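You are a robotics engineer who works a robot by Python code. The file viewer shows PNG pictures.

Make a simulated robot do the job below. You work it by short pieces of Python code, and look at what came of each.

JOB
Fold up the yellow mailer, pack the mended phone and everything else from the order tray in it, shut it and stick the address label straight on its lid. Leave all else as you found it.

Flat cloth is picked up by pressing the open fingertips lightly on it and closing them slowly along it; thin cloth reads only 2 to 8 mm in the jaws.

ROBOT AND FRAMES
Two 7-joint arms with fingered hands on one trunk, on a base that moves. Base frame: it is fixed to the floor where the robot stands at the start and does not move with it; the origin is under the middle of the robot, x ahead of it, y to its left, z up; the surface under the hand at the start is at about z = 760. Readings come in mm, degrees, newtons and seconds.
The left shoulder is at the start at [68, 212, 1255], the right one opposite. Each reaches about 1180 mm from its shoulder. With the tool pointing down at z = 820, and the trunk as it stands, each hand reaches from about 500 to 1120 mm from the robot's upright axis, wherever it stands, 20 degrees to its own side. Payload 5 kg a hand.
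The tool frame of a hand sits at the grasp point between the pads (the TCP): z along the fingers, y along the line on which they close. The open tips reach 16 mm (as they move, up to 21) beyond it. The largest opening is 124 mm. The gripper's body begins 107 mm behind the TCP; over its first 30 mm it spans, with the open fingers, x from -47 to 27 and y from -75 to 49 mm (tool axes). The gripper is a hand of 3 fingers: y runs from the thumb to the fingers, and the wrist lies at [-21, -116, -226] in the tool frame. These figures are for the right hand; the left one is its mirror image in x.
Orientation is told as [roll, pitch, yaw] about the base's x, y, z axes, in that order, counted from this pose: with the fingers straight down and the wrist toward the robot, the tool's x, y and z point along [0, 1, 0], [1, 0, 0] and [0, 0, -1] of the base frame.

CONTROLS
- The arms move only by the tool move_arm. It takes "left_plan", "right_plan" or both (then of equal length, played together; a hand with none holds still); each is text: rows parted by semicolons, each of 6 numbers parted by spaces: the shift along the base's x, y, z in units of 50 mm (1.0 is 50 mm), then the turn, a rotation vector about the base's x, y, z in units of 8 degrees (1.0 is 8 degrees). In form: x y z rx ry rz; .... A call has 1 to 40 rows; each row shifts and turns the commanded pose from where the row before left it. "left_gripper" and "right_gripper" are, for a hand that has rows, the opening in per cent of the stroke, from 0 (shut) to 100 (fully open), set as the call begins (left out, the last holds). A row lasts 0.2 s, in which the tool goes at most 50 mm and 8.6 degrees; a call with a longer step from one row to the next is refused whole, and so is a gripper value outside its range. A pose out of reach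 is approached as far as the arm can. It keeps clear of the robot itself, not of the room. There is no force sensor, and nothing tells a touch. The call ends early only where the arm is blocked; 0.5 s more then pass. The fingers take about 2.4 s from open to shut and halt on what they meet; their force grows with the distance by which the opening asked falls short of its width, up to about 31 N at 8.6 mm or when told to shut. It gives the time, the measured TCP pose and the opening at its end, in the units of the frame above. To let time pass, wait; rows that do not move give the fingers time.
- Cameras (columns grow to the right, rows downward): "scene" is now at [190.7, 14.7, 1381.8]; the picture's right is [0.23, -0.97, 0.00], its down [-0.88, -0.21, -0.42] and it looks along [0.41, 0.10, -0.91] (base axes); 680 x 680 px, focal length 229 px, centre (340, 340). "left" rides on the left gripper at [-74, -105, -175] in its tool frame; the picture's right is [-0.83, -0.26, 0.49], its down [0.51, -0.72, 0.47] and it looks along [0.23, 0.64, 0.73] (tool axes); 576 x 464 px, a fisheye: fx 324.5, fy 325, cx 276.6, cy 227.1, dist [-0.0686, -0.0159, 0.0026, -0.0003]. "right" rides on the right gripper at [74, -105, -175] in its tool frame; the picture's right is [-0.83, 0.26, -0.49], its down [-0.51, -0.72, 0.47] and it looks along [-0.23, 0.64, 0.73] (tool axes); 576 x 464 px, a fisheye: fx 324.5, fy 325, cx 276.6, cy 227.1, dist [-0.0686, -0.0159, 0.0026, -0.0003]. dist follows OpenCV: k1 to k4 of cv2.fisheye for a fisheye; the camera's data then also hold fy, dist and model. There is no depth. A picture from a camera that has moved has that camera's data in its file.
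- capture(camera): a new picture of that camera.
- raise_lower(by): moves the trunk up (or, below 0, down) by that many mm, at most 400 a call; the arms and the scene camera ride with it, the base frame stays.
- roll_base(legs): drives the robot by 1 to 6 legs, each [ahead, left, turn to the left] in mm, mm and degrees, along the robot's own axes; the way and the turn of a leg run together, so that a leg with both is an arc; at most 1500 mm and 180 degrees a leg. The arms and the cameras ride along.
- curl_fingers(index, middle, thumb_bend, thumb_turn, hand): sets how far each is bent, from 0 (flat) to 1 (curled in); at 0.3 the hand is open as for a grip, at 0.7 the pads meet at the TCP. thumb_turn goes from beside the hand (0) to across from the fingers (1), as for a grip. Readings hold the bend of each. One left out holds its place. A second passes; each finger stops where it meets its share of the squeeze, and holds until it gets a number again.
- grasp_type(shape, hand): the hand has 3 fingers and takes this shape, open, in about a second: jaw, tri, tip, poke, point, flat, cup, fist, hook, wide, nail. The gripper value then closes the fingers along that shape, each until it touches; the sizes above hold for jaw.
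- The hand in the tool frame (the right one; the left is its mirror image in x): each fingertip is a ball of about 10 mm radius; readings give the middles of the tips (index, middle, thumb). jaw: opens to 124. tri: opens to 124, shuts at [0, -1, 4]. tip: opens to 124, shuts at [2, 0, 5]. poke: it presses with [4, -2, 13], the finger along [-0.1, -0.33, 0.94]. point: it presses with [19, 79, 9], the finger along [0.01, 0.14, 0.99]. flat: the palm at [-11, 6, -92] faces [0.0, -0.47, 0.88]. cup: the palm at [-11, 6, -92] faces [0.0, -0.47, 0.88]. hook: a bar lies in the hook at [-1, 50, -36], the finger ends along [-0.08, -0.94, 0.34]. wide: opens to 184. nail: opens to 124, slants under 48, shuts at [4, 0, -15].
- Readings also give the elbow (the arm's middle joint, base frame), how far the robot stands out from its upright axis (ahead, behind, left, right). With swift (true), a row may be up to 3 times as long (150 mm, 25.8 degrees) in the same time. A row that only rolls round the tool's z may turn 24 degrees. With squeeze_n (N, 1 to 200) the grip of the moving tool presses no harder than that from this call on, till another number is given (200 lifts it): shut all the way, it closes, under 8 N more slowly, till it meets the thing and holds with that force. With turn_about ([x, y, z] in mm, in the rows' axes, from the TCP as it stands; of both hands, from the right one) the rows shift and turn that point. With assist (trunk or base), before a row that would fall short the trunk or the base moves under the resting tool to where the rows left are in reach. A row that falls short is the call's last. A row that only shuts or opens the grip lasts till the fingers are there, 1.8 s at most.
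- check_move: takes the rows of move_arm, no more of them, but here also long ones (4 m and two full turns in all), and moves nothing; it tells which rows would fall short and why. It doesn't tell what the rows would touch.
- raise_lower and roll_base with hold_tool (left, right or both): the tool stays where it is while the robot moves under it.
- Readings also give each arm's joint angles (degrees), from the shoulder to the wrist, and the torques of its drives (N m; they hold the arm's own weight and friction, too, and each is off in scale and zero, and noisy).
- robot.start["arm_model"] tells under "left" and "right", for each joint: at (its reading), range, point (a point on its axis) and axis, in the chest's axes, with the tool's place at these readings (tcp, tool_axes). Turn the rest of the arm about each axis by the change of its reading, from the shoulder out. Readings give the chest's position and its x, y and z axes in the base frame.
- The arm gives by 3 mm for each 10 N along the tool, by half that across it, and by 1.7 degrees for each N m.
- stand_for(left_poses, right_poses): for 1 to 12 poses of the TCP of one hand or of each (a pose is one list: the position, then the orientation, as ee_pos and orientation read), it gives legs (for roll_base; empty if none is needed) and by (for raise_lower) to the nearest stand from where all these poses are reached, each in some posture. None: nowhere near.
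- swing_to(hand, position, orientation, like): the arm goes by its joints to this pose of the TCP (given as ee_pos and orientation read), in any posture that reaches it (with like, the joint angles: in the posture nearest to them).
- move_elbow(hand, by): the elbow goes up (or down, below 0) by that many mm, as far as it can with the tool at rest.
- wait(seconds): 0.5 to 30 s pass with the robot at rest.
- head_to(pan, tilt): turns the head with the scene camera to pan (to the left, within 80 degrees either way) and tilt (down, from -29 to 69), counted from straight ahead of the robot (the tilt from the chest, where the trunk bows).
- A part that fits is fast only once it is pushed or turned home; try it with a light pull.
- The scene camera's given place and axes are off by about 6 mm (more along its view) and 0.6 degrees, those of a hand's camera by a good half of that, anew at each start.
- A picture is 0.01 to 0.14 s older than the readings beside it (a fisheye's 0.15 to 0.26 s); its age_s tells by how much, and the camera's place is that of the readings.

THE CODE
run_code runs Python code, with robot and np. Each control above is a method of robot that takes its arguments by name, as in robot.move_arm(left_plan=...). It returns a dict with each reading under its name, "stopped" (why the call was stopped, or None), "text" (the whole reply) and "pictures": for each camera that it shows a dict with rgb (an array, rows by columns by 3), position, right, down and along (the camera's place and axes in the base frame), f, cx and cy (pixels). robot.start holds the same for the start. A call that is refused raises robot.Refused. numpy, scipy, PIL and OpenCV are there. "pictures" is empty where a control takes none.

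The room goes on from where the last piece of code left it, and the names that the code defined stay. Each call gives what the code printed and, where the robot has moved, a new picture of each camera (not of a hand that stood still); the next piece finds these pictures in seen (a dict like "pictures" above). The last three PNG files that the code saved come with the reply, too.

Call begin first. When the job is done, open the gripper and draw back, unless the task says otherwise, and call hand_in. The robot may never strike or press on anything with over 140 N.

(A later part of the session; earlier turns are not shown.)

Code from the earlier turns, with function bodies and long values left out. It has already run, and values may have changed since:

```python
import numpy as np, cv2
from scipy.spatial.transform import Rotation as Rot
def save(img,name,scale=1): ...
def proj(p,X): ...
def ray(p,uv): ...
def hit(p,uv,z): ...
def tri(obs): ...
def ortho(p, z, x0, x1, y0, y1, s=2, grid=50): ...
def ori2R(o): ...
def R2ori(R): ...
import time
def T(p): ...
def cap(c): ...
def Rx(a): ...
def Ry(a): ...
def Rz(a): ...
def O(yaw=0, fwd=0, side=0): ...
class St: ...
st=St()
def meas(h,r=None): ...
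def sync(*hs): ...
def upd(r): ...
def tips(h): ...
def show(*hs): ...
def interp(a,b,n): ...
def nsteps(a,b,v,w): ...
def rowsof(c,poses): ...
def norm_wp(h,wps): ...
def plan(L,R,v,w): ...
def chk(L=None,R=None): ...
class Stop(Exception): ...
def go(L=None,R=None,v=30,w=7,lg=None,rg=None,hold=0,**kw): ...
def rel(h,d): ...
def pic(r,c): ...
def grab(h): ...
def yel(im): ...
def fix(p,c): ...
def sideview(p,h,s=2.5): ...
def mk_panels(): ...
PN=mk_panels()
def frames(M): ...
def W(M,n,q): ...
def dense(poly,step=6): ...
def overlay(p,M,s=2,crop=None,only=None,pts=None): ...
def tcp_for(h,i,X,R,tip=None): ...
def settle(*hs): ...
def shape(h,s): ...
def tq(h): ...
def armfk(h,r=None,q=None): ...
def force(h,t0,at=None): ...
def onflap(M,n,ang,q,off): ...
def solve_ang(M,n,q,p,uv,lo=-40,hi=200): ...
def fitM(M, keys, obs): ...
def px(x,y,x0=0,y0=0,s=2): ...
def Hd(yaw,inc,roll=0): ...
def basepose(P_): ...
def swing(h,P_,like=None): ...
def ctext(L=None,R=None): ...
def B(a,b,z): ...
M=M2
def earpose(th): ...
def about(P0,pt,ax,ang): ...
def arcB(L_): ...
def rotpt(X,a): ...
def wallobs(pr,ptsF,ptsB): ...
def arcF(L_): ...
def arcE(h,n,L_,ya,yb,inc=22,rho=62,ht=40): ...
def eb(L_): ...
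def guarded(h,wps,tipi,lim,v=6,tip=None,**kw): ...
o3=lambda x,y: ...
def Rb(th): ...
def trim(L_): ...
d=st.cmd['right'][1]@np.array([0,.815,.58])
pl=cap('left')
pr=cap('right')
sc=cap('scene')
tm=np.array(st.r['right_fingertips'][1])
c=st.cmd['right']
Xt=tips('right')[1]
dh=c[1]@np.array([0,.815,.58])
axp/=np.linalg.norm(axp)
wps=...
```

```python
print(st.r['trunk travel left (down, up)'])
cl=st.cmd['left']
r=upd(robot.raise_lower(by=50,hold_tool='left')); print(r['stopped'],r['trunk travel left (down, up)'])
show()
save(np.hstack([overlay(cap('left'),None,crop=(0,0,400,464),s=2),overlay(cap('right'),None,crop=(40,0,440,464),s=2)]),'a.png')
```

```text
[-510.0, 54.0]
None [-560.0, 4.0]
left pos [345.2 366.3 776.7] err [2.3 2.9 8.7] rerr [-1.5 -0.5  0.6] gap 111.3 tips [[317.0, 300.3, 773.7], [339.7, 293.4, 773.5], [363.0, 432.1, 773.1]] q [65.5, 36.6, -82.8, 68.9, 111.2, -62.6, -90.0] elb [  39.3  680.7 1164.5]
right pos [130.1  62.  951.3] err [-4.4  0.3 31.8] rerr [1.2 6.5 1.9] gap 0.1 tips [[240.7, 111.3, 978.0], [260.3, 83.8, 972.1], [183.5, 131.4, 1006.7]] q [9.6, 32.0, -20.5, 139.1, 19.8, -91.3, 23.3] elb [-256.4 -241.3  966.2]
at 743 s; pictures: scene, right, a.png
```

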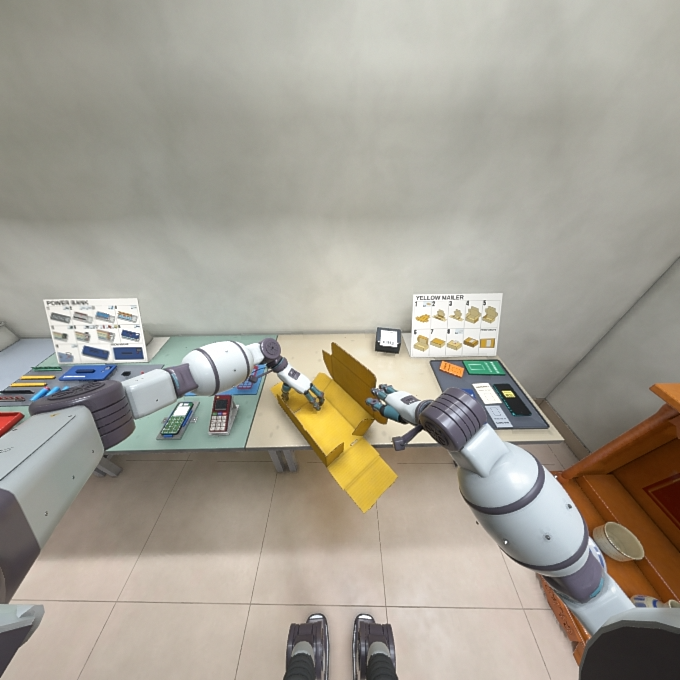

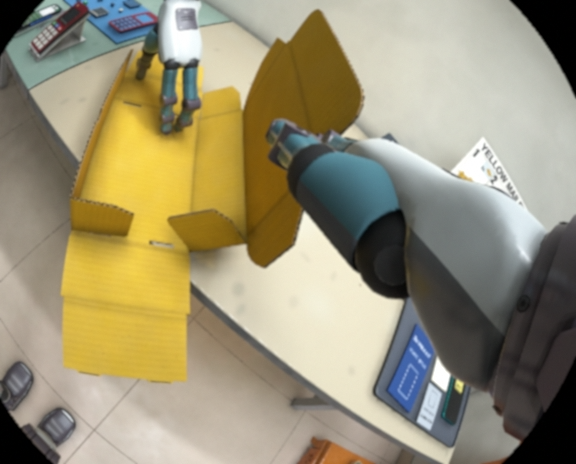

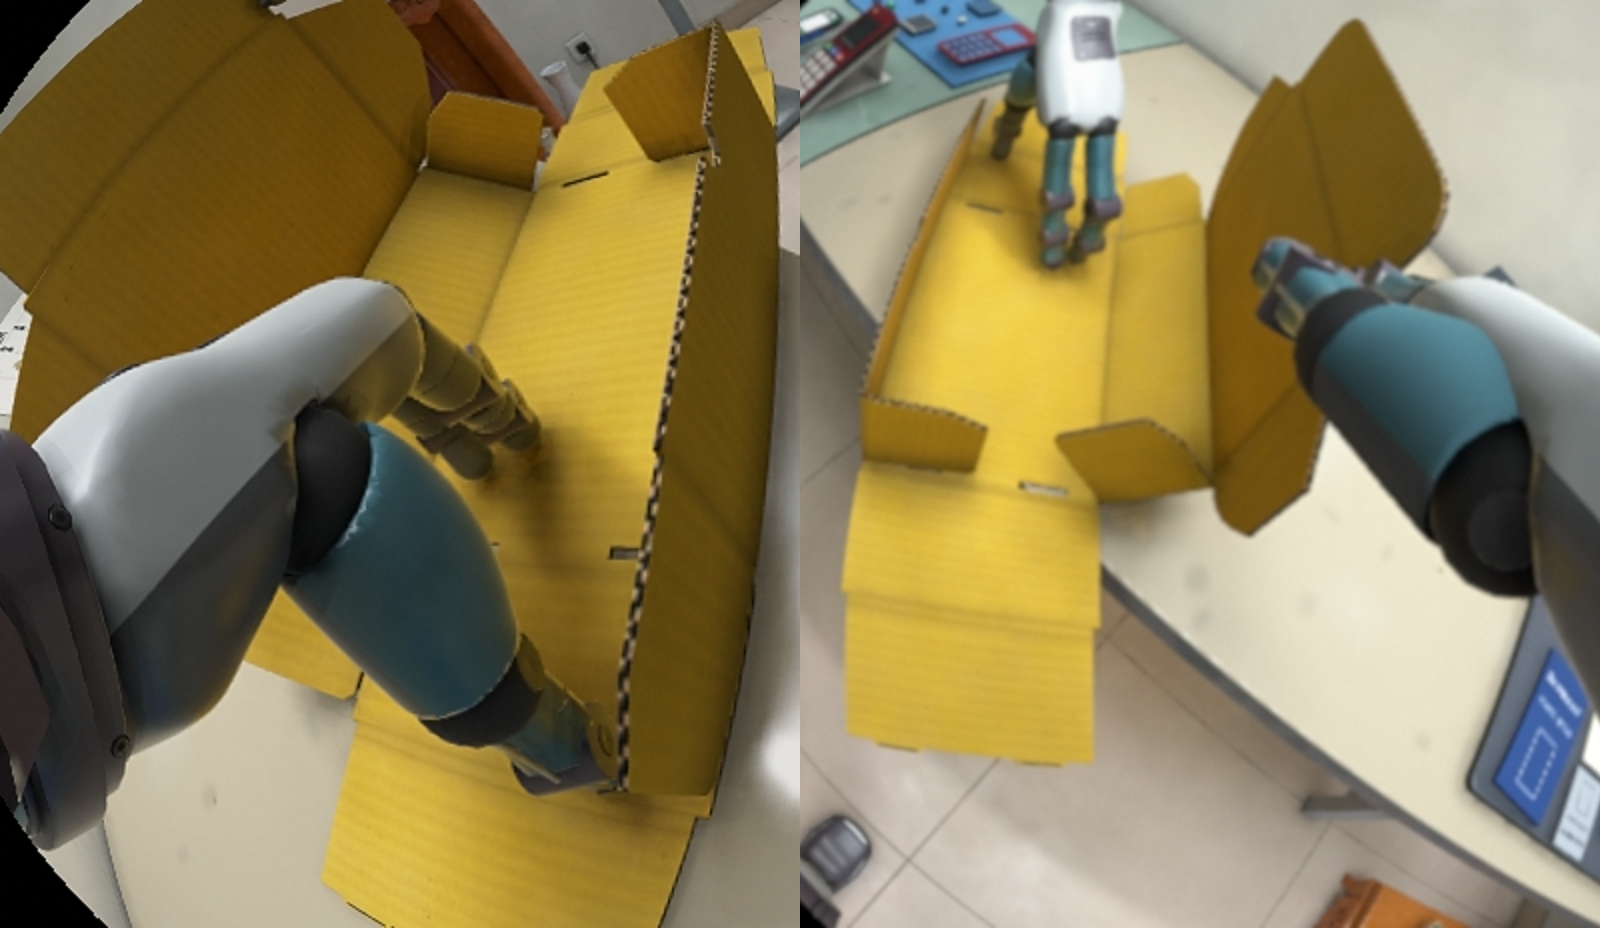

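```python
sync('right')
go(R=[rel('right',[-5,-30,10]),rel('right',[0,-120,15]),rel('right',[40,-220,0])],v=10,hold=1)
settle('right'); show('right')
go(R=([200,-130,930],O(45,10)),v=15); settle('right')
pl=cap('left'); pr=cap('right')
M.update(u=262,v=250,yaw=-52,B=40,lid=50,F=91,wR=0)
fitM(M,['u','v','yaw','B','lid','F'],[(pl,'base',(59,-117),px(563,184)),(pl,'base',(26,-117),px(608,173)),(pl,'base',(-26,117),px(610,554)),(pl,'F',(-156,-120),px(714,22)),(pl,'B',(156,-120),px(424,168)),(pl,'lid',(310,111.5),px(25,302)),(pl,'IL',(74,284),px(324,882)),(pl,'SL',(-79,201),px(712,817))])
save(overlay(pl,M),'a.png'); save(overlay(pr,M),'b.png')
```

```text
right pos [ 173.3 -157.6  951.4] err [0. 0. 0.] rerr [0. 0. 0.] gap 0.1 tips [[284.1, -109.3, 977.3], [303.6, -136.1, 972.2], [226.9, -88.3, 1006.8]] q [-2.0, 48.0, 5.7, 127.6, 45.4, -74.2, 8.5] elb [-327.8 -352.2 1057.9]
{'u': 250.5, 'v': 275.3, 'yaw': -49.4, 'B': 39.8, 'lid': 55.0, 'F': 93.2} res [-0.5  1.1  0.2 -0.1  2.1  0.4 -0.4 -1.4  0.  -0.5  0.3  0.2 -0.2  0.7 -1.5 -0.6]
at 754 s; pictures: scene, right, a.png, b.png
```

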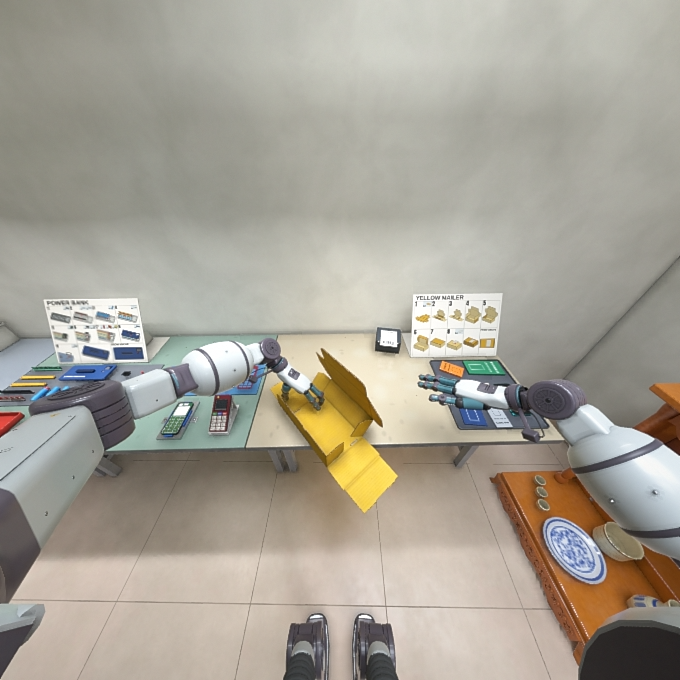

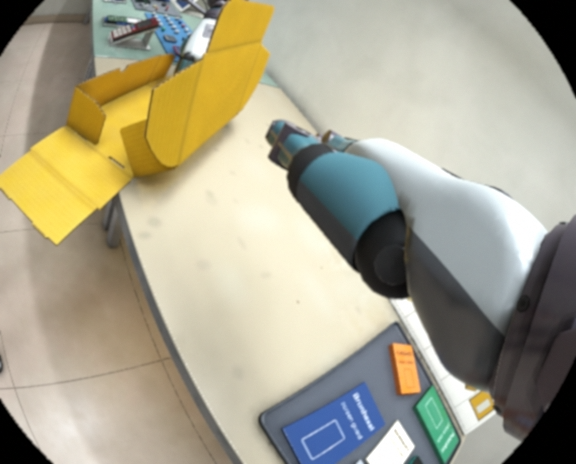

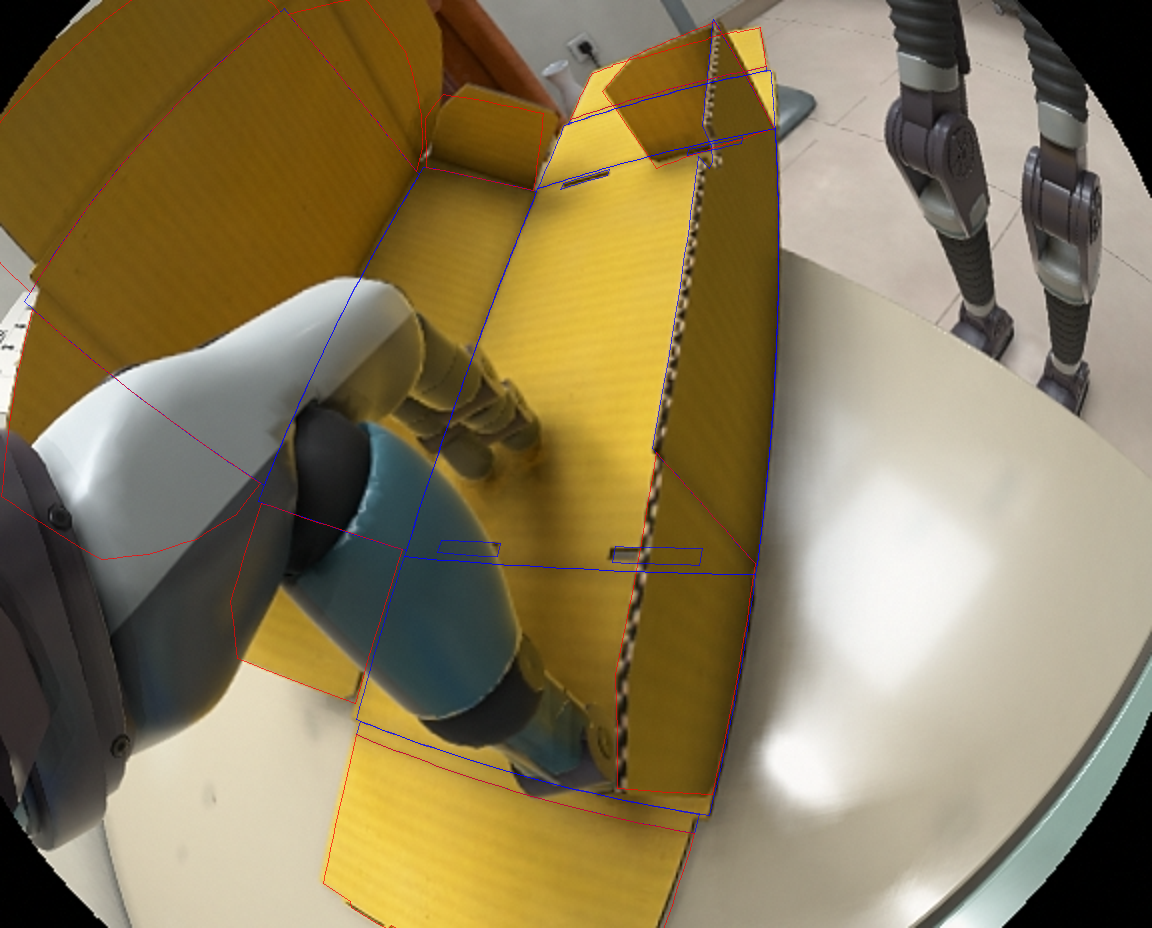

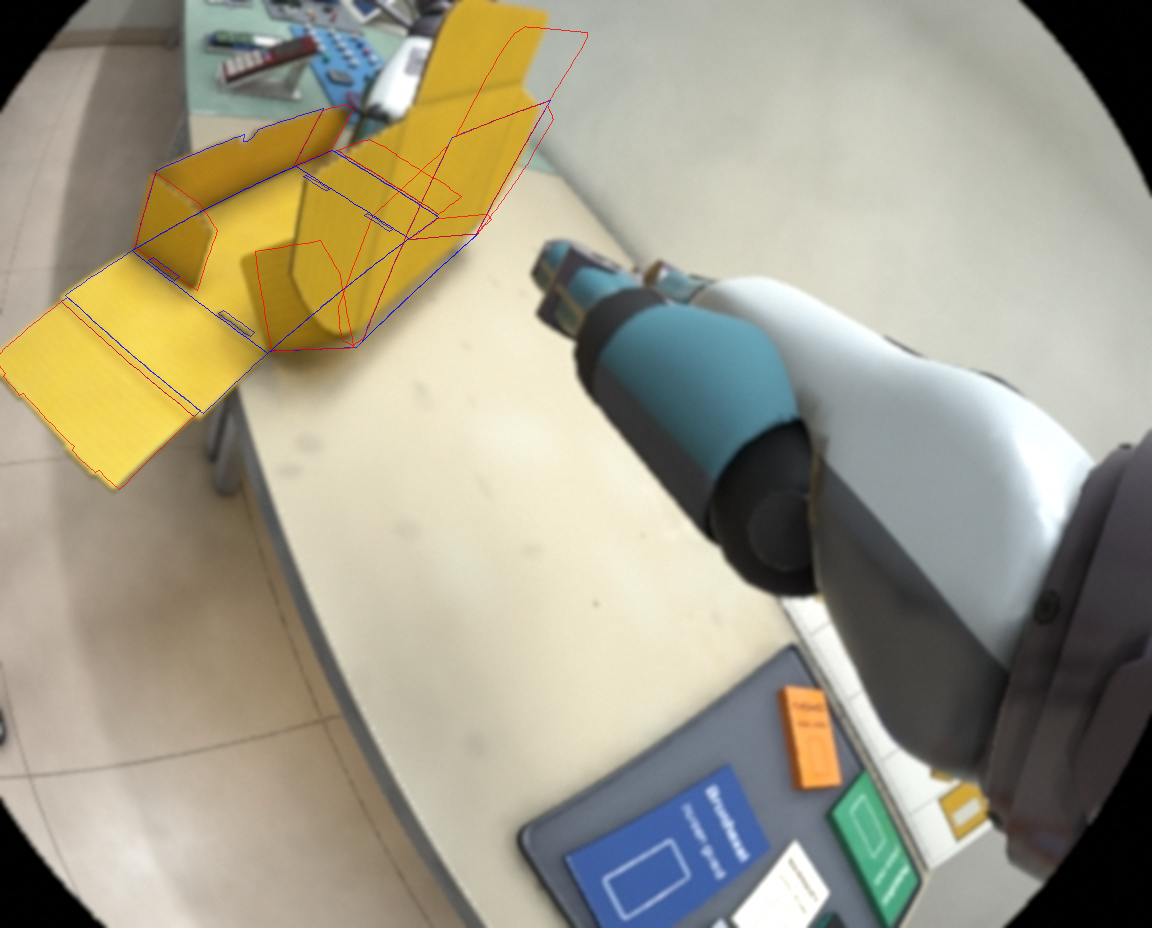

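```python
lib8=r'''
from matplotlib.path import Path as _Path
''' if False else ''
lib8+=r'''
def _grid(poly,step=7):
    c=poly[:,:2].astype(np.float32); lo=c.min(0); hi=c.max(0)
    g=[(x,y,0) for x in np.arange(lo[0],hi[0],step) for y in np.arange(lo[1],hi[1],step) if cv2.pointPolygonTest(c,(float(x),float(y)),False)>=0]
    return np.vstack([np.array(g).reshape(-1,3),dense(poly,4)])
GR={n:_grid(p['poly']) for n,p in PN.items()}
def boxpts(lo,hi,step=12):
    ax=[np.linspace(a,b,max(2,int((b-a)/step)+1)) for a,b in zip(lo,hi)]
    G=np.stack(np.meshgrid(*ax,indexing='ij'),-1).reshape(-1,3)
    return G[(np.isclose(G,lo)|np.isclose(G,hi)).any(1)]
STAT={'tray':boxpts((230,-550,770),(585,-198,784),20),'disp':boxpts((610,-90,760),(790,45,850)),
      'sheet':np.array([(600+(z-760)*0.33,v,z) for z in range(760,1060,15) for v in range(-545,-115,15)],float),
      'nbr':np.vstack([boxpts((230,570,760),(360,680,865)),boxpts((200,540,760),(700,1000,790),25)])}
def caps(h,ft):
    m=np.array([1 if h=='right' else -1,1,1.]); C=[]
    for i,x in((0,9),(1,-16)):
        k=np.array([x,45,-86.])*m; t=np.array(ft[i],float); c=np.linalg.norm(t-k); L=(98,108)[i]
        d=(t-k)/c; n=np.array([0,d[2],-d[1]]); bul=np.sqrt(max(L*L-c*c,0))/2*0.8
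        p1=k+d*c*0.45+n*bul; p2=k+d*c*0.8+n*bul*0.55
        C+=[('f%d'%i,k,p1,12),('f%d'%i,p1,p2,12),('tip%d'%i,p2,t,10)]
    k=np.array([6,-31,-108.])*m; t=np.array(ft[2],float); c=np.linalg.norm(t-k); d=(t-k)/c; n=np.array([0,-d[2],d[1]]); bul=np.sqrt(max(121**2-c*c,0))/2*0.7
    p1=k+d*c*0.42+n*bul*0.8
    C+=[('th',k,p1,22),('th',p1,k+d*c*0.82+n*bul*.4,13),('tip2',k+d*c*0.82+n*bul*.4,t,10)]
    for x in(10,-20): C.append(('palm',np.array([x,-40,-143.])*m,np.array([x,38,-92.])*m,17))
    w=np.array([-21,-116,-226.])*m
    C+=[('wrist',np.array([-12,-55,-160.])*m,np.array([-21,-85,-185.])*m,36),('wrist',w,w,56),('cam',np.array([74,-105,-175.])*m,np.array([74,-105,-175.])*m,22),('cam',np.array([74,-105,-175.])*m,np.array([0,-90,-185.])*m,9)]
    return C
def segd(P,a,b):
    d=b-a; t=np.clip((P-a)@d/max(d@d,1e-9),0,1); return np.linalg.norm(P-a-t[:,None]*d,axis=1)
def handpts(h,pose,ft):
    o=[];r=[]
    for n,a,b,rr in caps(h,ft):
        for t in np.linspace(0,1,5): o.append(pose[0]+pose[1]@(a+(b-a)*t)); r.append(rr)
    return np.array(o),np.array(r,float)
def clear(h,wps,Ms=None,ft=None,lim=8,start=None,other=None,quiet=False):
    # least gap (mm) to each thing along the path; Ms: one model, or one for each waypoint
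    ft=ft or st.r[h+'_fingertips']; C=caps(h,ft); wps=norm_wp(h,wps); prev=start or st.cmd[h]; out={}
    oh='left' if h=='right' else 'right'; OP,OR=handpts(oh,other or meas(oh),st.r[oh+'_fingertips'])
    Ms=Ms if Ms is not None else M
    for i,wp in enumerate(wps):
        Mi=Ms[i] if isinstance(Ms,list) else Ms; Fr=frames(Mi)
        S={n:(GR[n]@Fr[n][0].T+Fr[n][1],1) for n in PN}; S.update({n:(p,0) for n,p in STAT.items()}); S['hand']=(OP,OR)
        names=list(S); Pa=np.vstack([S[n][0] for n in names]); Ra=np.concatenate([np.broadcast_to(S[n][1],len(S[n][0])) for n in names]); idx=np.cumsum([0]+[len(S[n][0]) for n in names])[:-1]
        for p,R in (interp(prev,wp,nsteps(prev,wp,12,3)) if not isinstance(Ms,list) else [wp]):
            Q=(Pa-p)@R
            for cn,a,b,r in C:
                dm=np.minimum.reduceat(segd(Q,a,b)-Ra-r,idx)
                for n,d in zip(names,dm):
                    if d<out.get((n,cn),(lim,))[0]: out[(n,cn)]=(round(float(d)),i)
                for e in(a,b):
                    X=p+R@e
                    if X[0]>178-r and X[2]-r-760<out.get(('table',cn),(lim,))[0]: out[('table',cn)]=(round(float(X[2]-r-760)),i)
        prev=wp
    if not quiet: print(h,'near:',{k[0]+'/'+k[1]:v for k,v in out.items()})
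    return out
class Near(Exception): pass
def safe(h,wps,v=20,lim=4,ok=(),Ms=None,**kw):
    # free-air move: refuses if out of reach or too near anything
    out={k:x for k,x in clear(h,wps,Ms,lim=lim,quiet=True).items() if not any(o in k[0]+'/'+k[1] for o in ok)}
    if out: raise Near(str(out))
    t=chk(**{h[0].upper():wps})['text']
    if 'every row is in reach' not in t: raise Near(t.split('\n')[0])
    return go(**{h[0].upper():wps},v=v,**kw)
def about(P0,pt,ax,ang):
    Q=Rot.from_rotvec(np.array(ax)/np.linalg.norm(ax)*np.radians(ang)).as_matrix(); return (pt+Q@(P0[0]-pt),Q@P0[1])
def B(a,b,z,M_=None):
    X=W(M_ or M,'base',(a,b)); X[2]=z; return X
def px(x,y,x0=0,y0=0,s=2): return np.array([(x+.5)/s-.5+x0,(y+.5)/s-.5+y0])
def guarded(h,wps,tipi,lim,v=6,tip=None,**kw):
    tip=np.array(st.r[h+'_fingertips'][tipi]) if tip is None else tip
    for wp in wps:
        go(**{h[0].upper():wp},v=v,hold=0,**kw)
        dev=tips(h)[tipi]-(st.cmd[h][0]+st.cmd[h][1]@tip)
        print(dev,end=' ')
        if np.linalg.norm(dev)>lim: print('LIMIT'); return False
    print(); return True
'''
open('lib.py','a').write(lib8); exec(lib8)
M.update(lid=70,eBR=95)
fitM(M,['lid','B','wR','eBR','tuck'],[(pr,'lid',(310,111.5),px(524,88)),(pr,'lid',(310,-111.5),px(407,115)),(pr,'wR',(280,-180.5),px(306,166)),(pr,'wR',(224,-180.5),px(291,272)),(pr,'B',(156,-120),px(352,340)),(pr,'eBR',(81,-194),px(242,255)),(pr,'tuck',(379,102),px(547,11)),(pl,'lid',(310,111.5),px(33,270))])
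t=time.time(); clear('left',[st.cmd['left']],lim=30); print(time.time()-t)
shape('right','jaw'); upd(robot.wait(seconds=1))
Rs_=O(90+M['yaw']+5,0,-40); thr=np.array(st.r['right_fingertips'][2]); print(st.r['right_fingertips'])
PR=(B(-79-13,-108,781)-Rs_@thr,Rs_)
n_=Rz(M['yaw'])@[1,0,0]
wps=[([60,-20,930],O(45,5,-15)),(PR[0]-n_*50+[0,0,100],Rs_),(PR[0]-n_*25,Rs_),PR]
clear('right',wps); ctext(R=wps)
```

```text
{'lid': 58.1, 'B': 46.3, 'wR': 17.0, 'eBR': 95.4, 'tuck': -0.8} res [-0.7 -3.6  1.4 -2.9 -0.7  4.1 -0.6 -1.4  0.4 -2.   0.2  0.4 -0.4  1.5 -0.4  3.1]
left near: {'base/f0': (9, 0), 'table/f0': (11, 0), 'base/tip0': (-7, 0), 'table/tip0': (-6, 0), 'base/f1': (9, 0), 'B/f1': (26, 0), 'table/f1': (12, 0), 'base/tip1': (-7, 0), 'B/tip1': (23, 0), 'table/tip1': (-7, 0), 'eFL/th': (12, 0), 'SL/th': (12, 0), 'PL/th': (18, 0), 'IL/th': (22, 0), 'table/th': (15, 0), 'eFL/tip2': (23, 0), 'SL/tip2': (-6, 0), 'PL/tip2': (6, 0), 'IL/tip2': (13, 0), 'table/tip2': (-4, 0)}
0.01400136947631836
[[8.6, 71.2, 3.4], [-16.1, 71.0, 5.5], [1.2, -73.3, 1.6]]
right near: {'table/tip0': (5, 3), 'F/tip1': (1, 3), 'F/tip2': (3, 3), 'eFR/tip2': (7, 3)}
right hand would fall short: row 2, 3, 4 (row 2: joint 4 at its end (1 is at the shoulder); short by 6.0 mm and 1.0 degrees; another posture of the arm reaches the last pose; with assist the robot looks for a place from which the rows are in reach)
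at 759 s; pictures: scene, right
```

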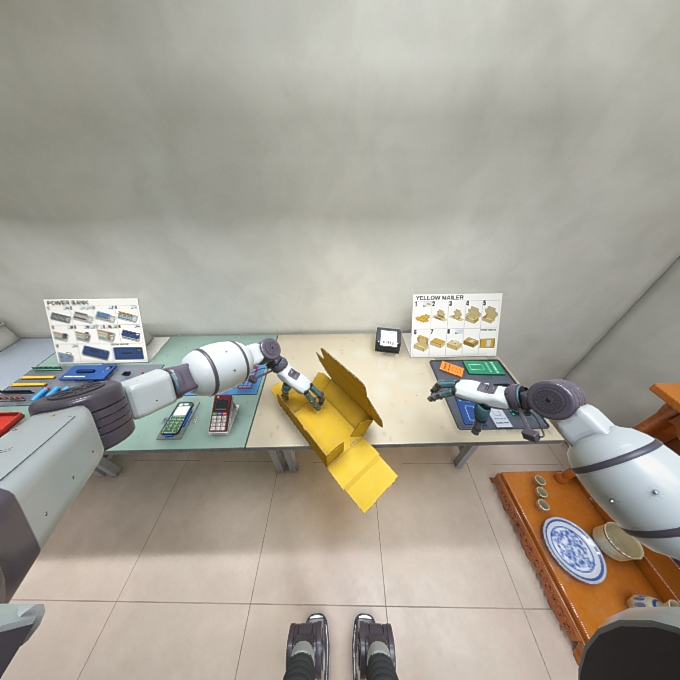

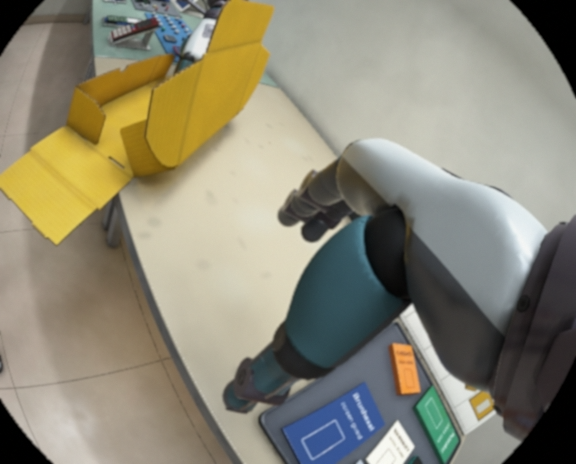

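```python
go(L=[rel('left',[0,0,10])],v=4)
safe('left',[rel('left',[5,0,15]),rel('left',[-5,0,115])],v=12,ok=('tip','eFL/th'))
settle('left')
Rg=O(M['yaw'],0); qg=(-128,40)
Xg=W(M,'F',qg)
go(L=rel('left',[0,0,0]),lg=35,hold=3)
safe('left',[(Xg+[-10,20,85],Rg),(Xg+[0,0,60],Rg)],v=15); settle('left')
save(overlay(cap('left'),M),'a.png'); show('left')
```

```text
left pos [230.8 359.5 874.7] err [0. 0. 0.] rerr [0. 0. 0.] gap 43.0 tips [[244.5, 330.2, 870.0], [262.8, 344.7, 870.0], [210.1, 384.0, 870.7]] q [64.9, 58.5, -86.7, 115.5, 53.2, -39.4, 16.4] elb [ -66.3  814.1 1223.3]
at 773 s; pictures: scene, left, a.png
```

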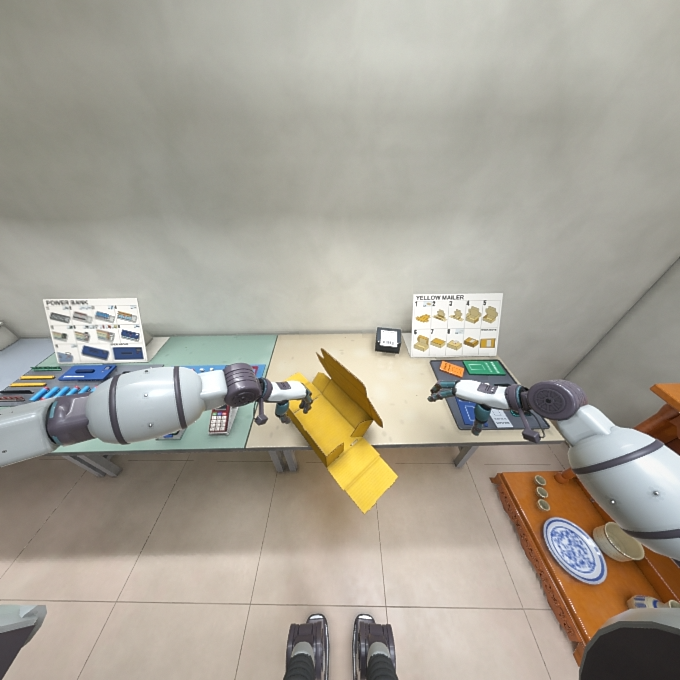

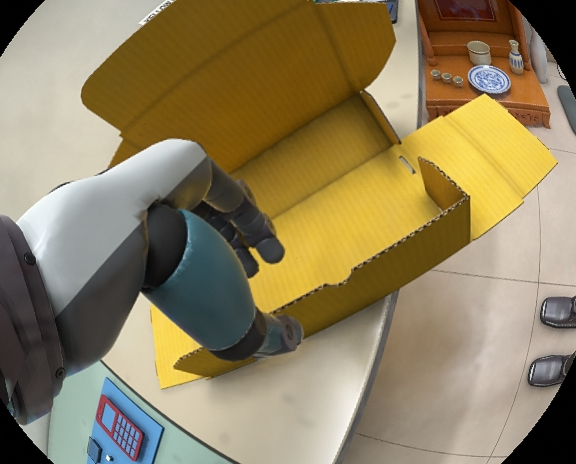

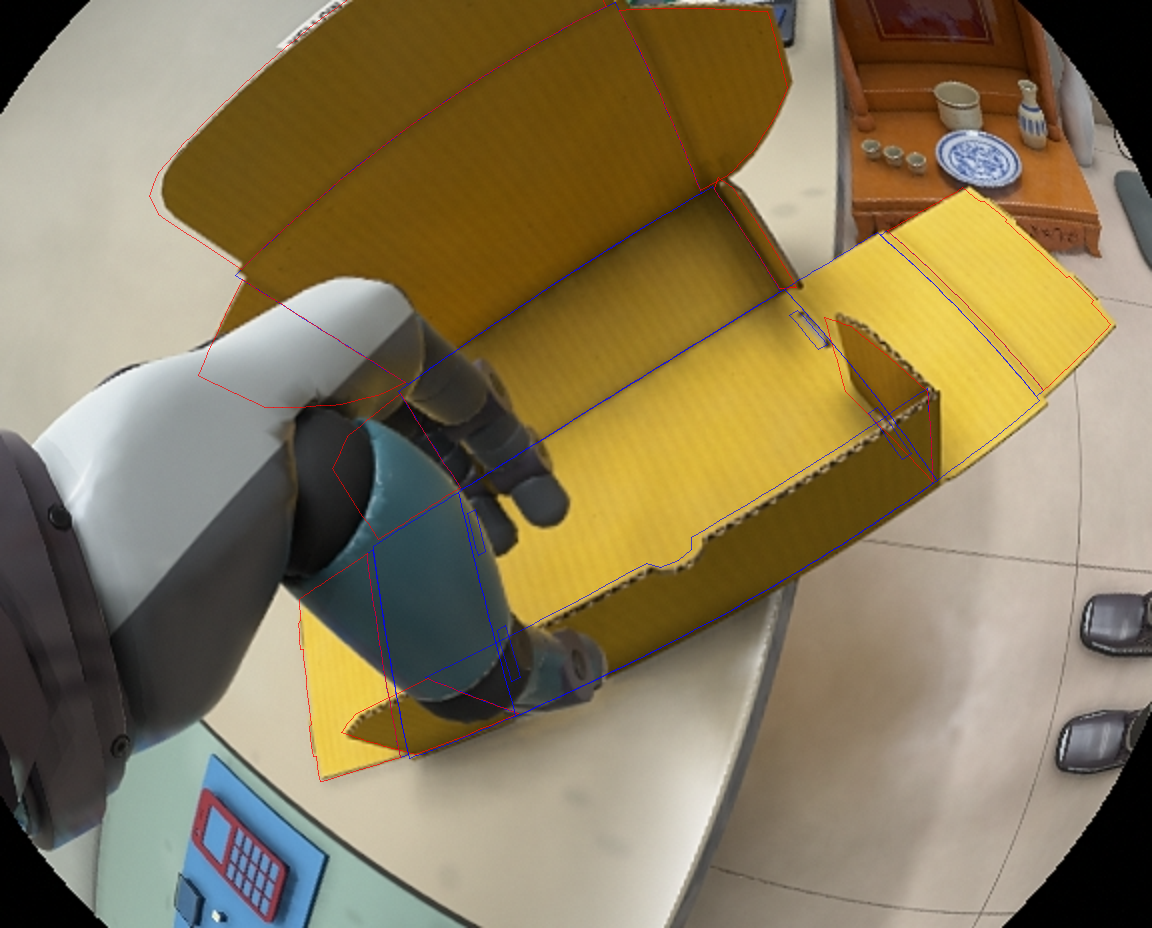

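```python
M['F']=91
Xg=W(M,'F',qg)
go(L=(Xg+[0,0,4],None),v=12)
go(L=rel('left',[0,0,0]),lg=0,hold=3,squeeze_n=20)
M2=dict(M,u=297,v=210,yaw=-14)
wps=[]
for t in np.linspace(0,1,8)[1:]:
    Mi=dict(M,**{k:M[k]+(M2[k]-M[k])*t for k in('u','v','yaw')}); wps.append((W(Mi,'F',qg)+[0,0,4],O(Mi['yaw'],0)))
go(L=wps,v=4,w=1.5,hold=3)
M=M2
go(L=rel('left',[0,0,0]),lg=35,hold=4,squeeze_n=200)
go(L=rel('left',[0,0,70]),v=12)
r=upd(robot.move_elbow(hand='left',by=-200)); settle('left'); show('left')
pl=cap('left'); save(overlay(pl,M),'a.png')
```

```text
left pos [231.7 268.7 883.1] err [0. 0. 0.] rerr [0. 0. 0.] gap 42.8 tips [[259.4, 252.5, 877.8], [265.3, 276.8, 878.5], [199.6, 276.1, 880.8]] q [15.5, 16.0, -26.2, 121.0, 7.7, -84.5, 19.2] elb [-211.1  541.9  923.6]
at 793 s; pictures: scene, left, a.png
```

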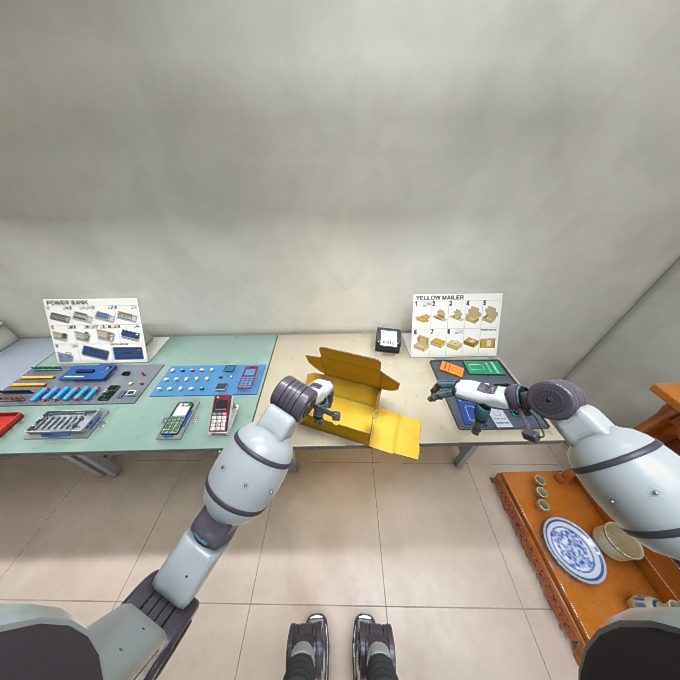

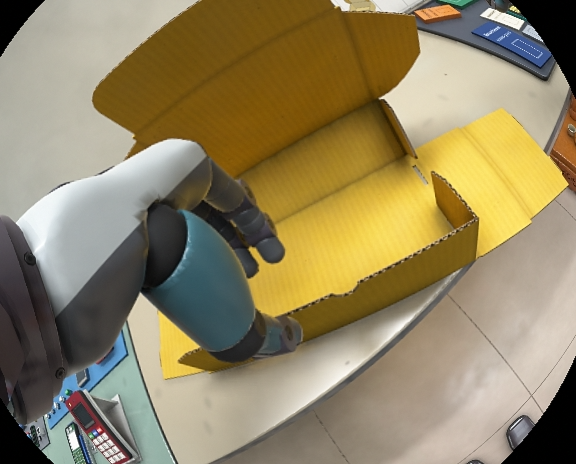

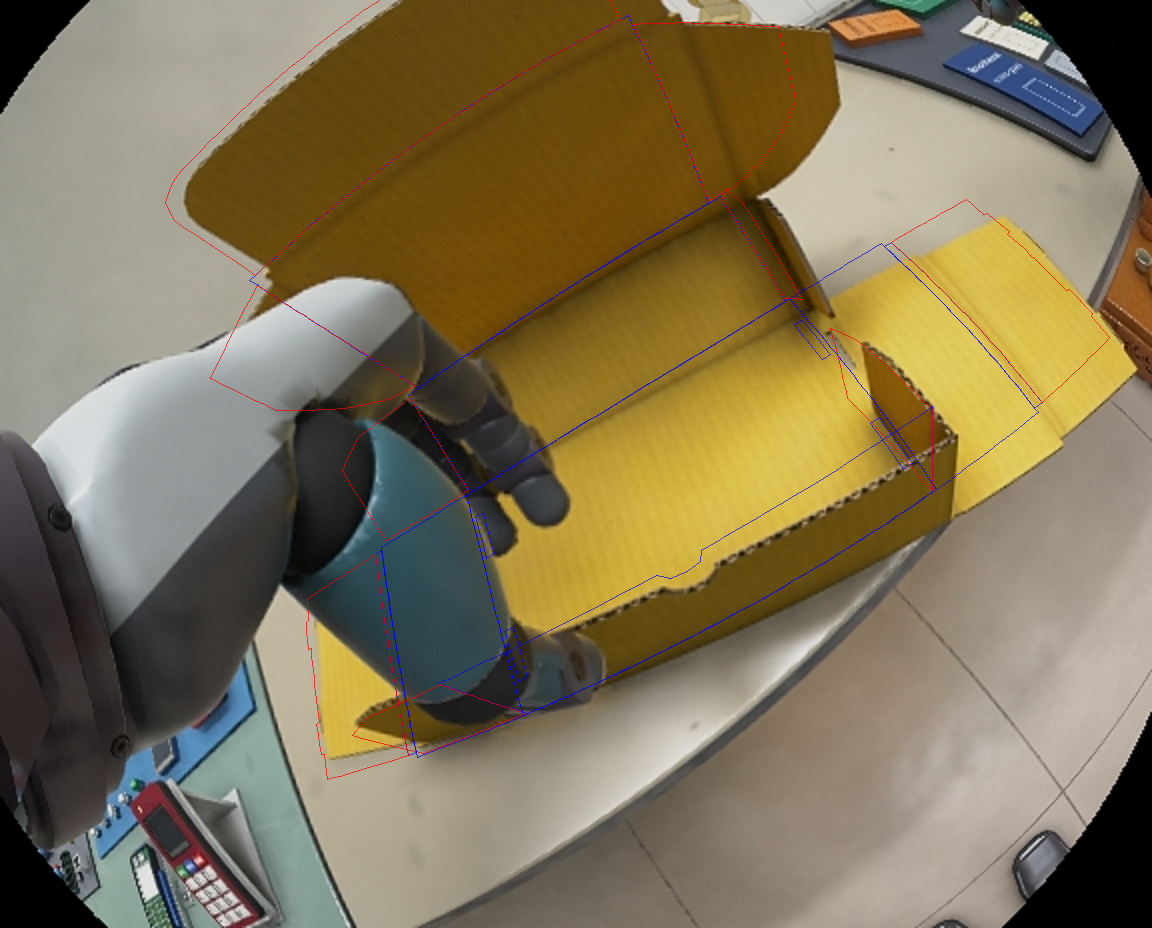

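```python
M.update(yaw=-20,u=290,v=200)
fitM(M,['u','v','yaw','F','B','lid','wR','eBR','eFR'],[(pl,'base',(59,-117),px(829,333)),(pl,'base',(26,-117),px(856,367)),(pl,'IR',(74,-284),px(1005,216)),(pl,'IR',(-74,-284),px(1136,372)),(pl,'SR',(-79,-201),px(1062,445)),(pl,'IL',(-74,284),px(331,758)),(pl,'F',(-156,-120),px(956,437)),(pl,'F',(-156,-10),px(716,565)),(pl,'F',(-156,10),px(668,589)),(pl,'eFR',(-140,-194),px(866,345)),(pl,'eBR',(81,-194),px(832,316)),(pl,'B',(156,-120),px(762,199)),(pl,'lid',(310,111.5),px(265,277)),(pl,'lid',(310,-111.5),px(675,16)),(pl,'wR',(280,-180.5),px(828,32)),(pl,'wR',(224,-180.5),px(839,103))])
Rpin=O(-90+M['yaw'],0)
ft=[[-8.8,70.9,3.8],[16.5,70.5,5.3],[0,-71.9,1.8]]
wps=[(B(-70,30,890),O(-60,0)),(B(-25,15,880),Rpin),(B(-15,15,800),Rpin),(B(15,15,790),Rpin)]
go(L=rel('left',[0,0,0]),lg=100,hold=2)
safe('left',wps,v=15)
go(L=[(B(15,15,781),None),(B(15,15,768),None)],v=6,hold=1)
def wingpose(M_,n,q,wang=None):
    M2=dict(M_); 
    if wang is not None: M2[n]=wang
    Rw=frames(M2)[n][0]; s=1 if n=='wL' else -1
    z=Rw@[0,-s,0]; y=Rw@[0,0,-1]; return (W(M2,n,q),np.array([np.cross(y,z),y,z]).T)
PW=wingpose(M,'wR',(255,-158))
go(R=rel('right',[0,0,0]),rg=40,hold=3)
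wps=[(PW[0]-PW[1][:,2]*110,PW[1]),(PW[0]-PW[1][:,2]*55,PW[1])]
safe('right',wps,v=18); settle('right'); show('right')
pr=cap('right'); save(overlay(pr,M,pts=[PW[0]]),'a.png')
```

```text
{'u': 286.6, 'v': 205.1, 'yaw': -18.3, 'F': 91.5, 'B': 48.0, 'lid': 59.4, 'wR': 12.8, 'eBR': 97.2, 'eFR': 94.7} res [-0.2 -0.8 -0.4  1.4 -0.2  0.3  1.4  0.2  0.5 -0.4 -1.7  2.2  0.9 -0.5 -1.2  0.9 -0.7 -0.2 -0.8 -1.2  0.2  0.4 -2.8 -1.1  1.4 -0.9  1.5 -0.4  0.4 -1.   0.4
  0.4]
Traceback (most recent call last):
  File "code73", line 8, in <module>
    safe('left',wps,v=15)
    ~~~~^^^^^^^^^^^^^^^^^
Near: {('tuck', 'wrist'): (-17, 3)}
at 801 s; pictures: scene, left
```

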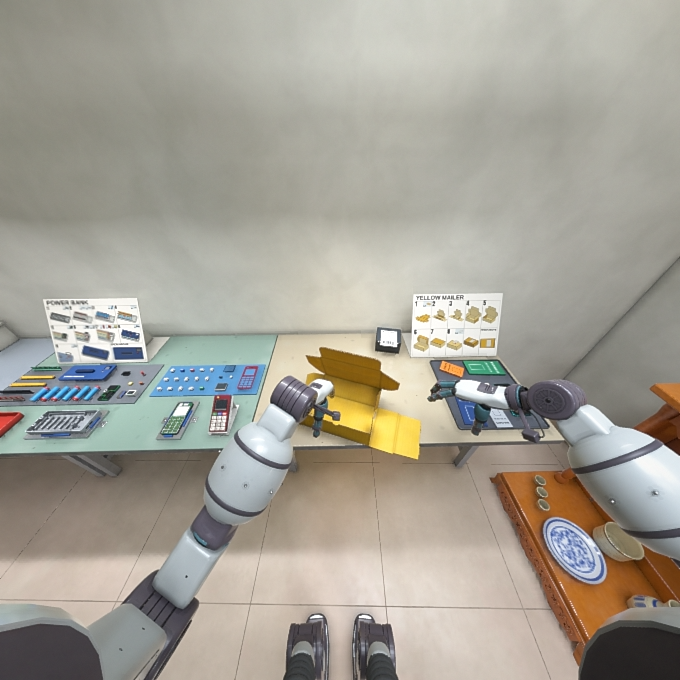

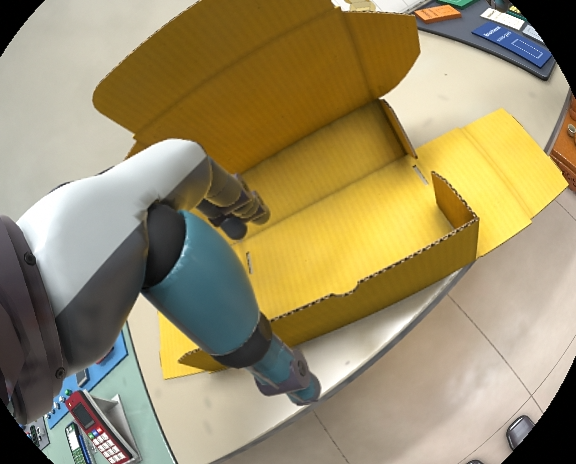

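```python
wps=[(B(-70,30,890),O(-60,0)),(B(-25,15,880),Rpin),(B(-15,15,800),Rpin),(B(-3,15,790),Rpin)]
safe('left',wps,v=15,lim=0)
go(L=[(B(-3,15,781),None),(B(-3,15,768),None)],v=6,hold=1)
def wingpose(M_,n,q,wang=None):
    M2=dict(M_); 
    if wang is not None: M2[n]=wang
    Rw=frames(M2)[n][0]; s=1 if n=='wL' else -1
    z=Rw@[0,-s,0]; y=Rw@[0,0,-1]; return (W(M2,n,q),np.array([np.cross(y,z),y,z]).T)
PW=wingpose(M,'wR',(255,-158))
go(R=rel('right',[0,0,0]),rg=40,hold=3)
wps=[(PW[0]-PW[1][:,2]*110,PW[1]),(PW[0]-PW[1][:,2]*55,PW[1])]
safe('right',wps,v=18); settle('right'); show('right')
pr=cap('right'); save(overlay(pr,M,pts=[PW[0]]),'a.png')
```

```text
Traceback (most recent call last):
  File "code74", line 3, in <module>
    safe('left',wps,v=15,lim=0)
    ~~~~^^^^^^^^^^^^^^^^^^^^^^^
Near: {('tuck', 'wrist'): (-1, 3)}
at 801 s; pictures: none, as the robot has not moved
```

```python
safe('left',wps,v=15,lim=-3)
go(L=[(B(-3,15,781),None),(B(-3,15,768),None)],v=6,hold=1)
def wingpose(M_,n,q,wang=None):
    M2=dict(M_); 
    if wang is not None: M2[n]=wang
    Rw=frames(M2)[n][0]; s=1 if n=='wL' else -1
    z=Rw@[0,-s,0]; y=Rw@[0,0,-1]; return (W(M2,n,q),np.array([np.cross(y,z),y,z]).T)
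PW=wingpose(M,'wR',(255,-158))
go(R=rel('right',[0,0,0]),rg=40,hold=3)
wps=[(PW[0]-PW[1][:,2]*110,PW[1]),(PW[0]-PW[1][:,2]*55,PW[1])]
safe('right',wps,v=18); settle('right'); show('right')
pr=cap('right'); save(overlay(pr,M,pts=[PW[0]]),'a.png')
```

```text
right pos [297.2 -19.7 908.4] err [0. 0. 0.] rerr [0. 0. 0.] gap 49.3 tips [[325.6, -32.5, 927.2], [332.5, -34.0, 903.6], [270.3, 2.0, 898.2]] q [-0.1, 7.9, 10.8, 92.3, 126.8, -37.5, -36.1] elb [-332.6  -72.8  905. ]
at 818 s; pictures: scene, right, left, a.png
```

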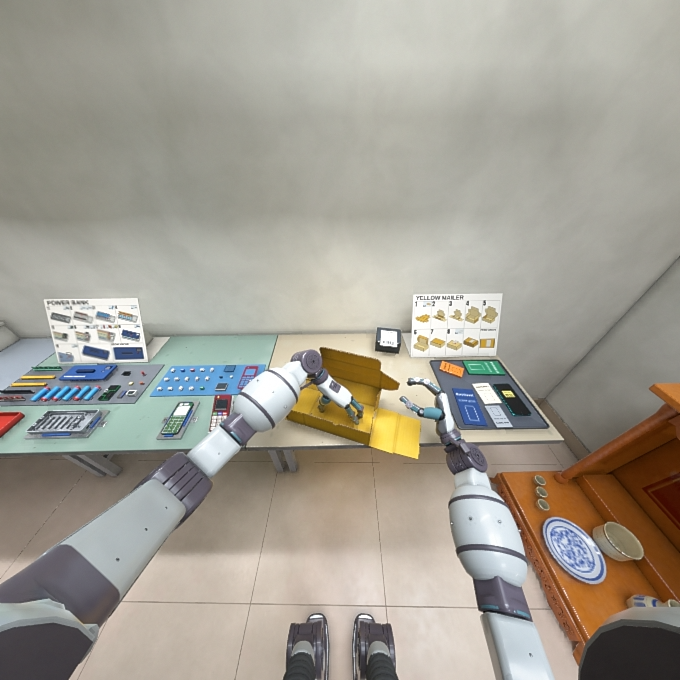

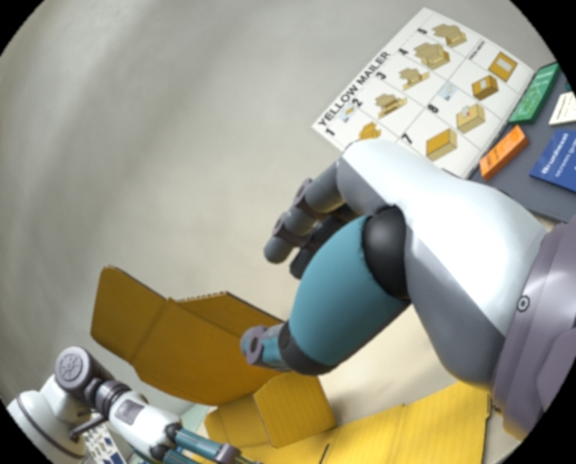

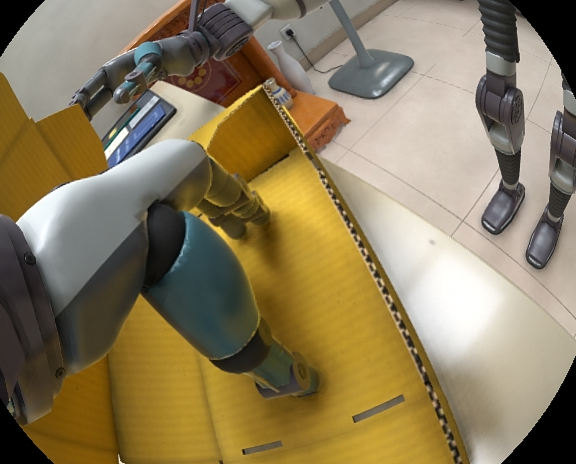

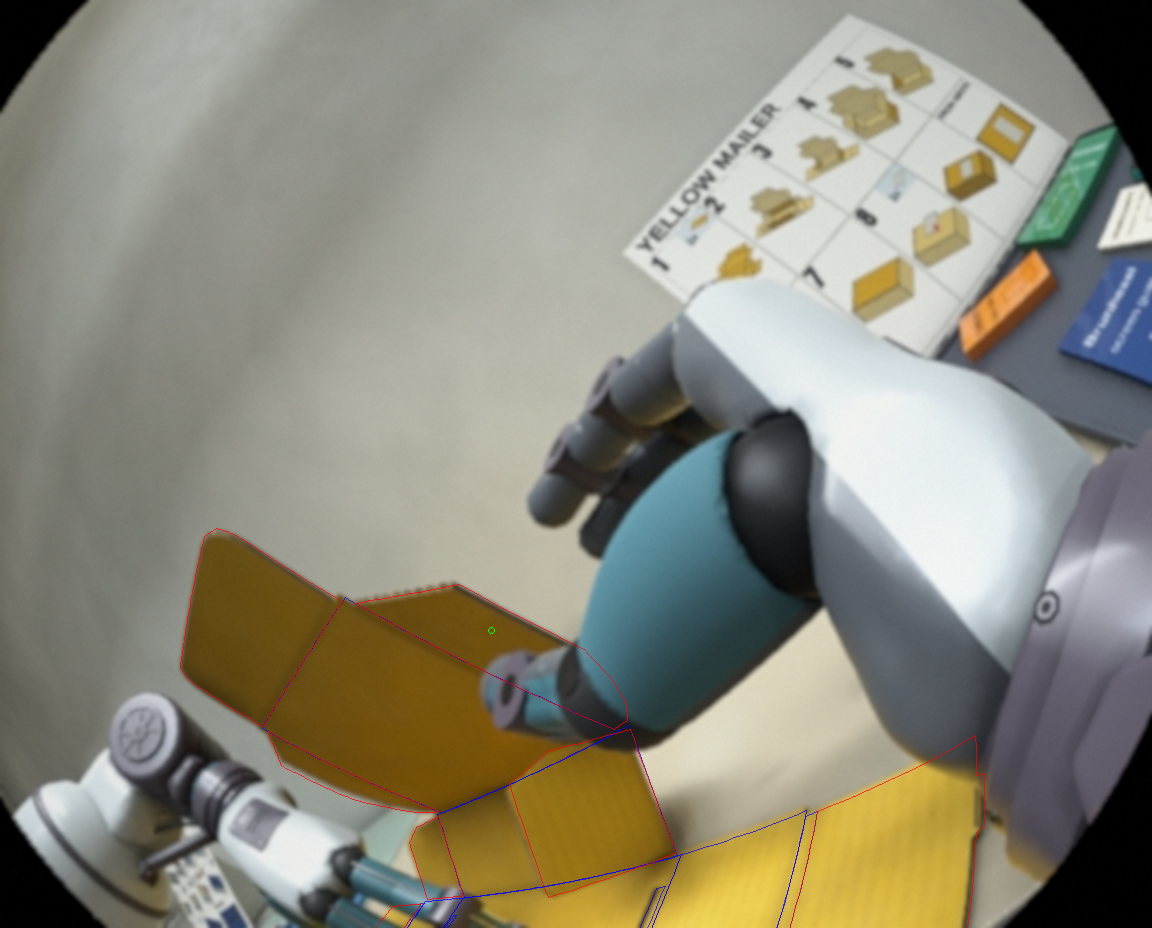

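```python
go(R=(PW[0]-PW[1][:,2]*4,PW[1]),v=10)
go(R=rel('right',[0,0,0]),rg=0,hold=3,squeeze_n=10)
def wp_(a):
    P_=wingpose(M,'wR',(255,-158),a); return (P_[0]-P_[1][:,2]*4,P_[1])
go(R=[wp_(a) for a in (5,-2,-8)],v=3,w=2,hold=6); show('right')
go(R=wp_(-4),v=2,w=1)
go(R=rel('right',[0,0,0]),rg=40,hold=4,squeeze_n=200)
c=st.cmd['right']; go(R=(c[0]-c[1][:,2]*80,c[1]),v=12)
M['wR']=-3
pr=cap('right'); save(overlay(pr,M,crop=(50,200,400,464),s=3),'a.png')
```

```text
right pos [337.6  17.5 916.4] err [-0.5 -0.4  0.6] rerr [-0.3  0.2  0.1] gap 1.7 tips [[341.4, 21.6, 927.6], [348.4, 19.6, 903.9], [326.0, 22.8, 913.3]] q [11.0, 19.6, -0.2, 83.1, 123.3, -47.3, -26.9] elb [-245.  -159.   928.1]
at 834 s; pictures: scene, right, a.png
```

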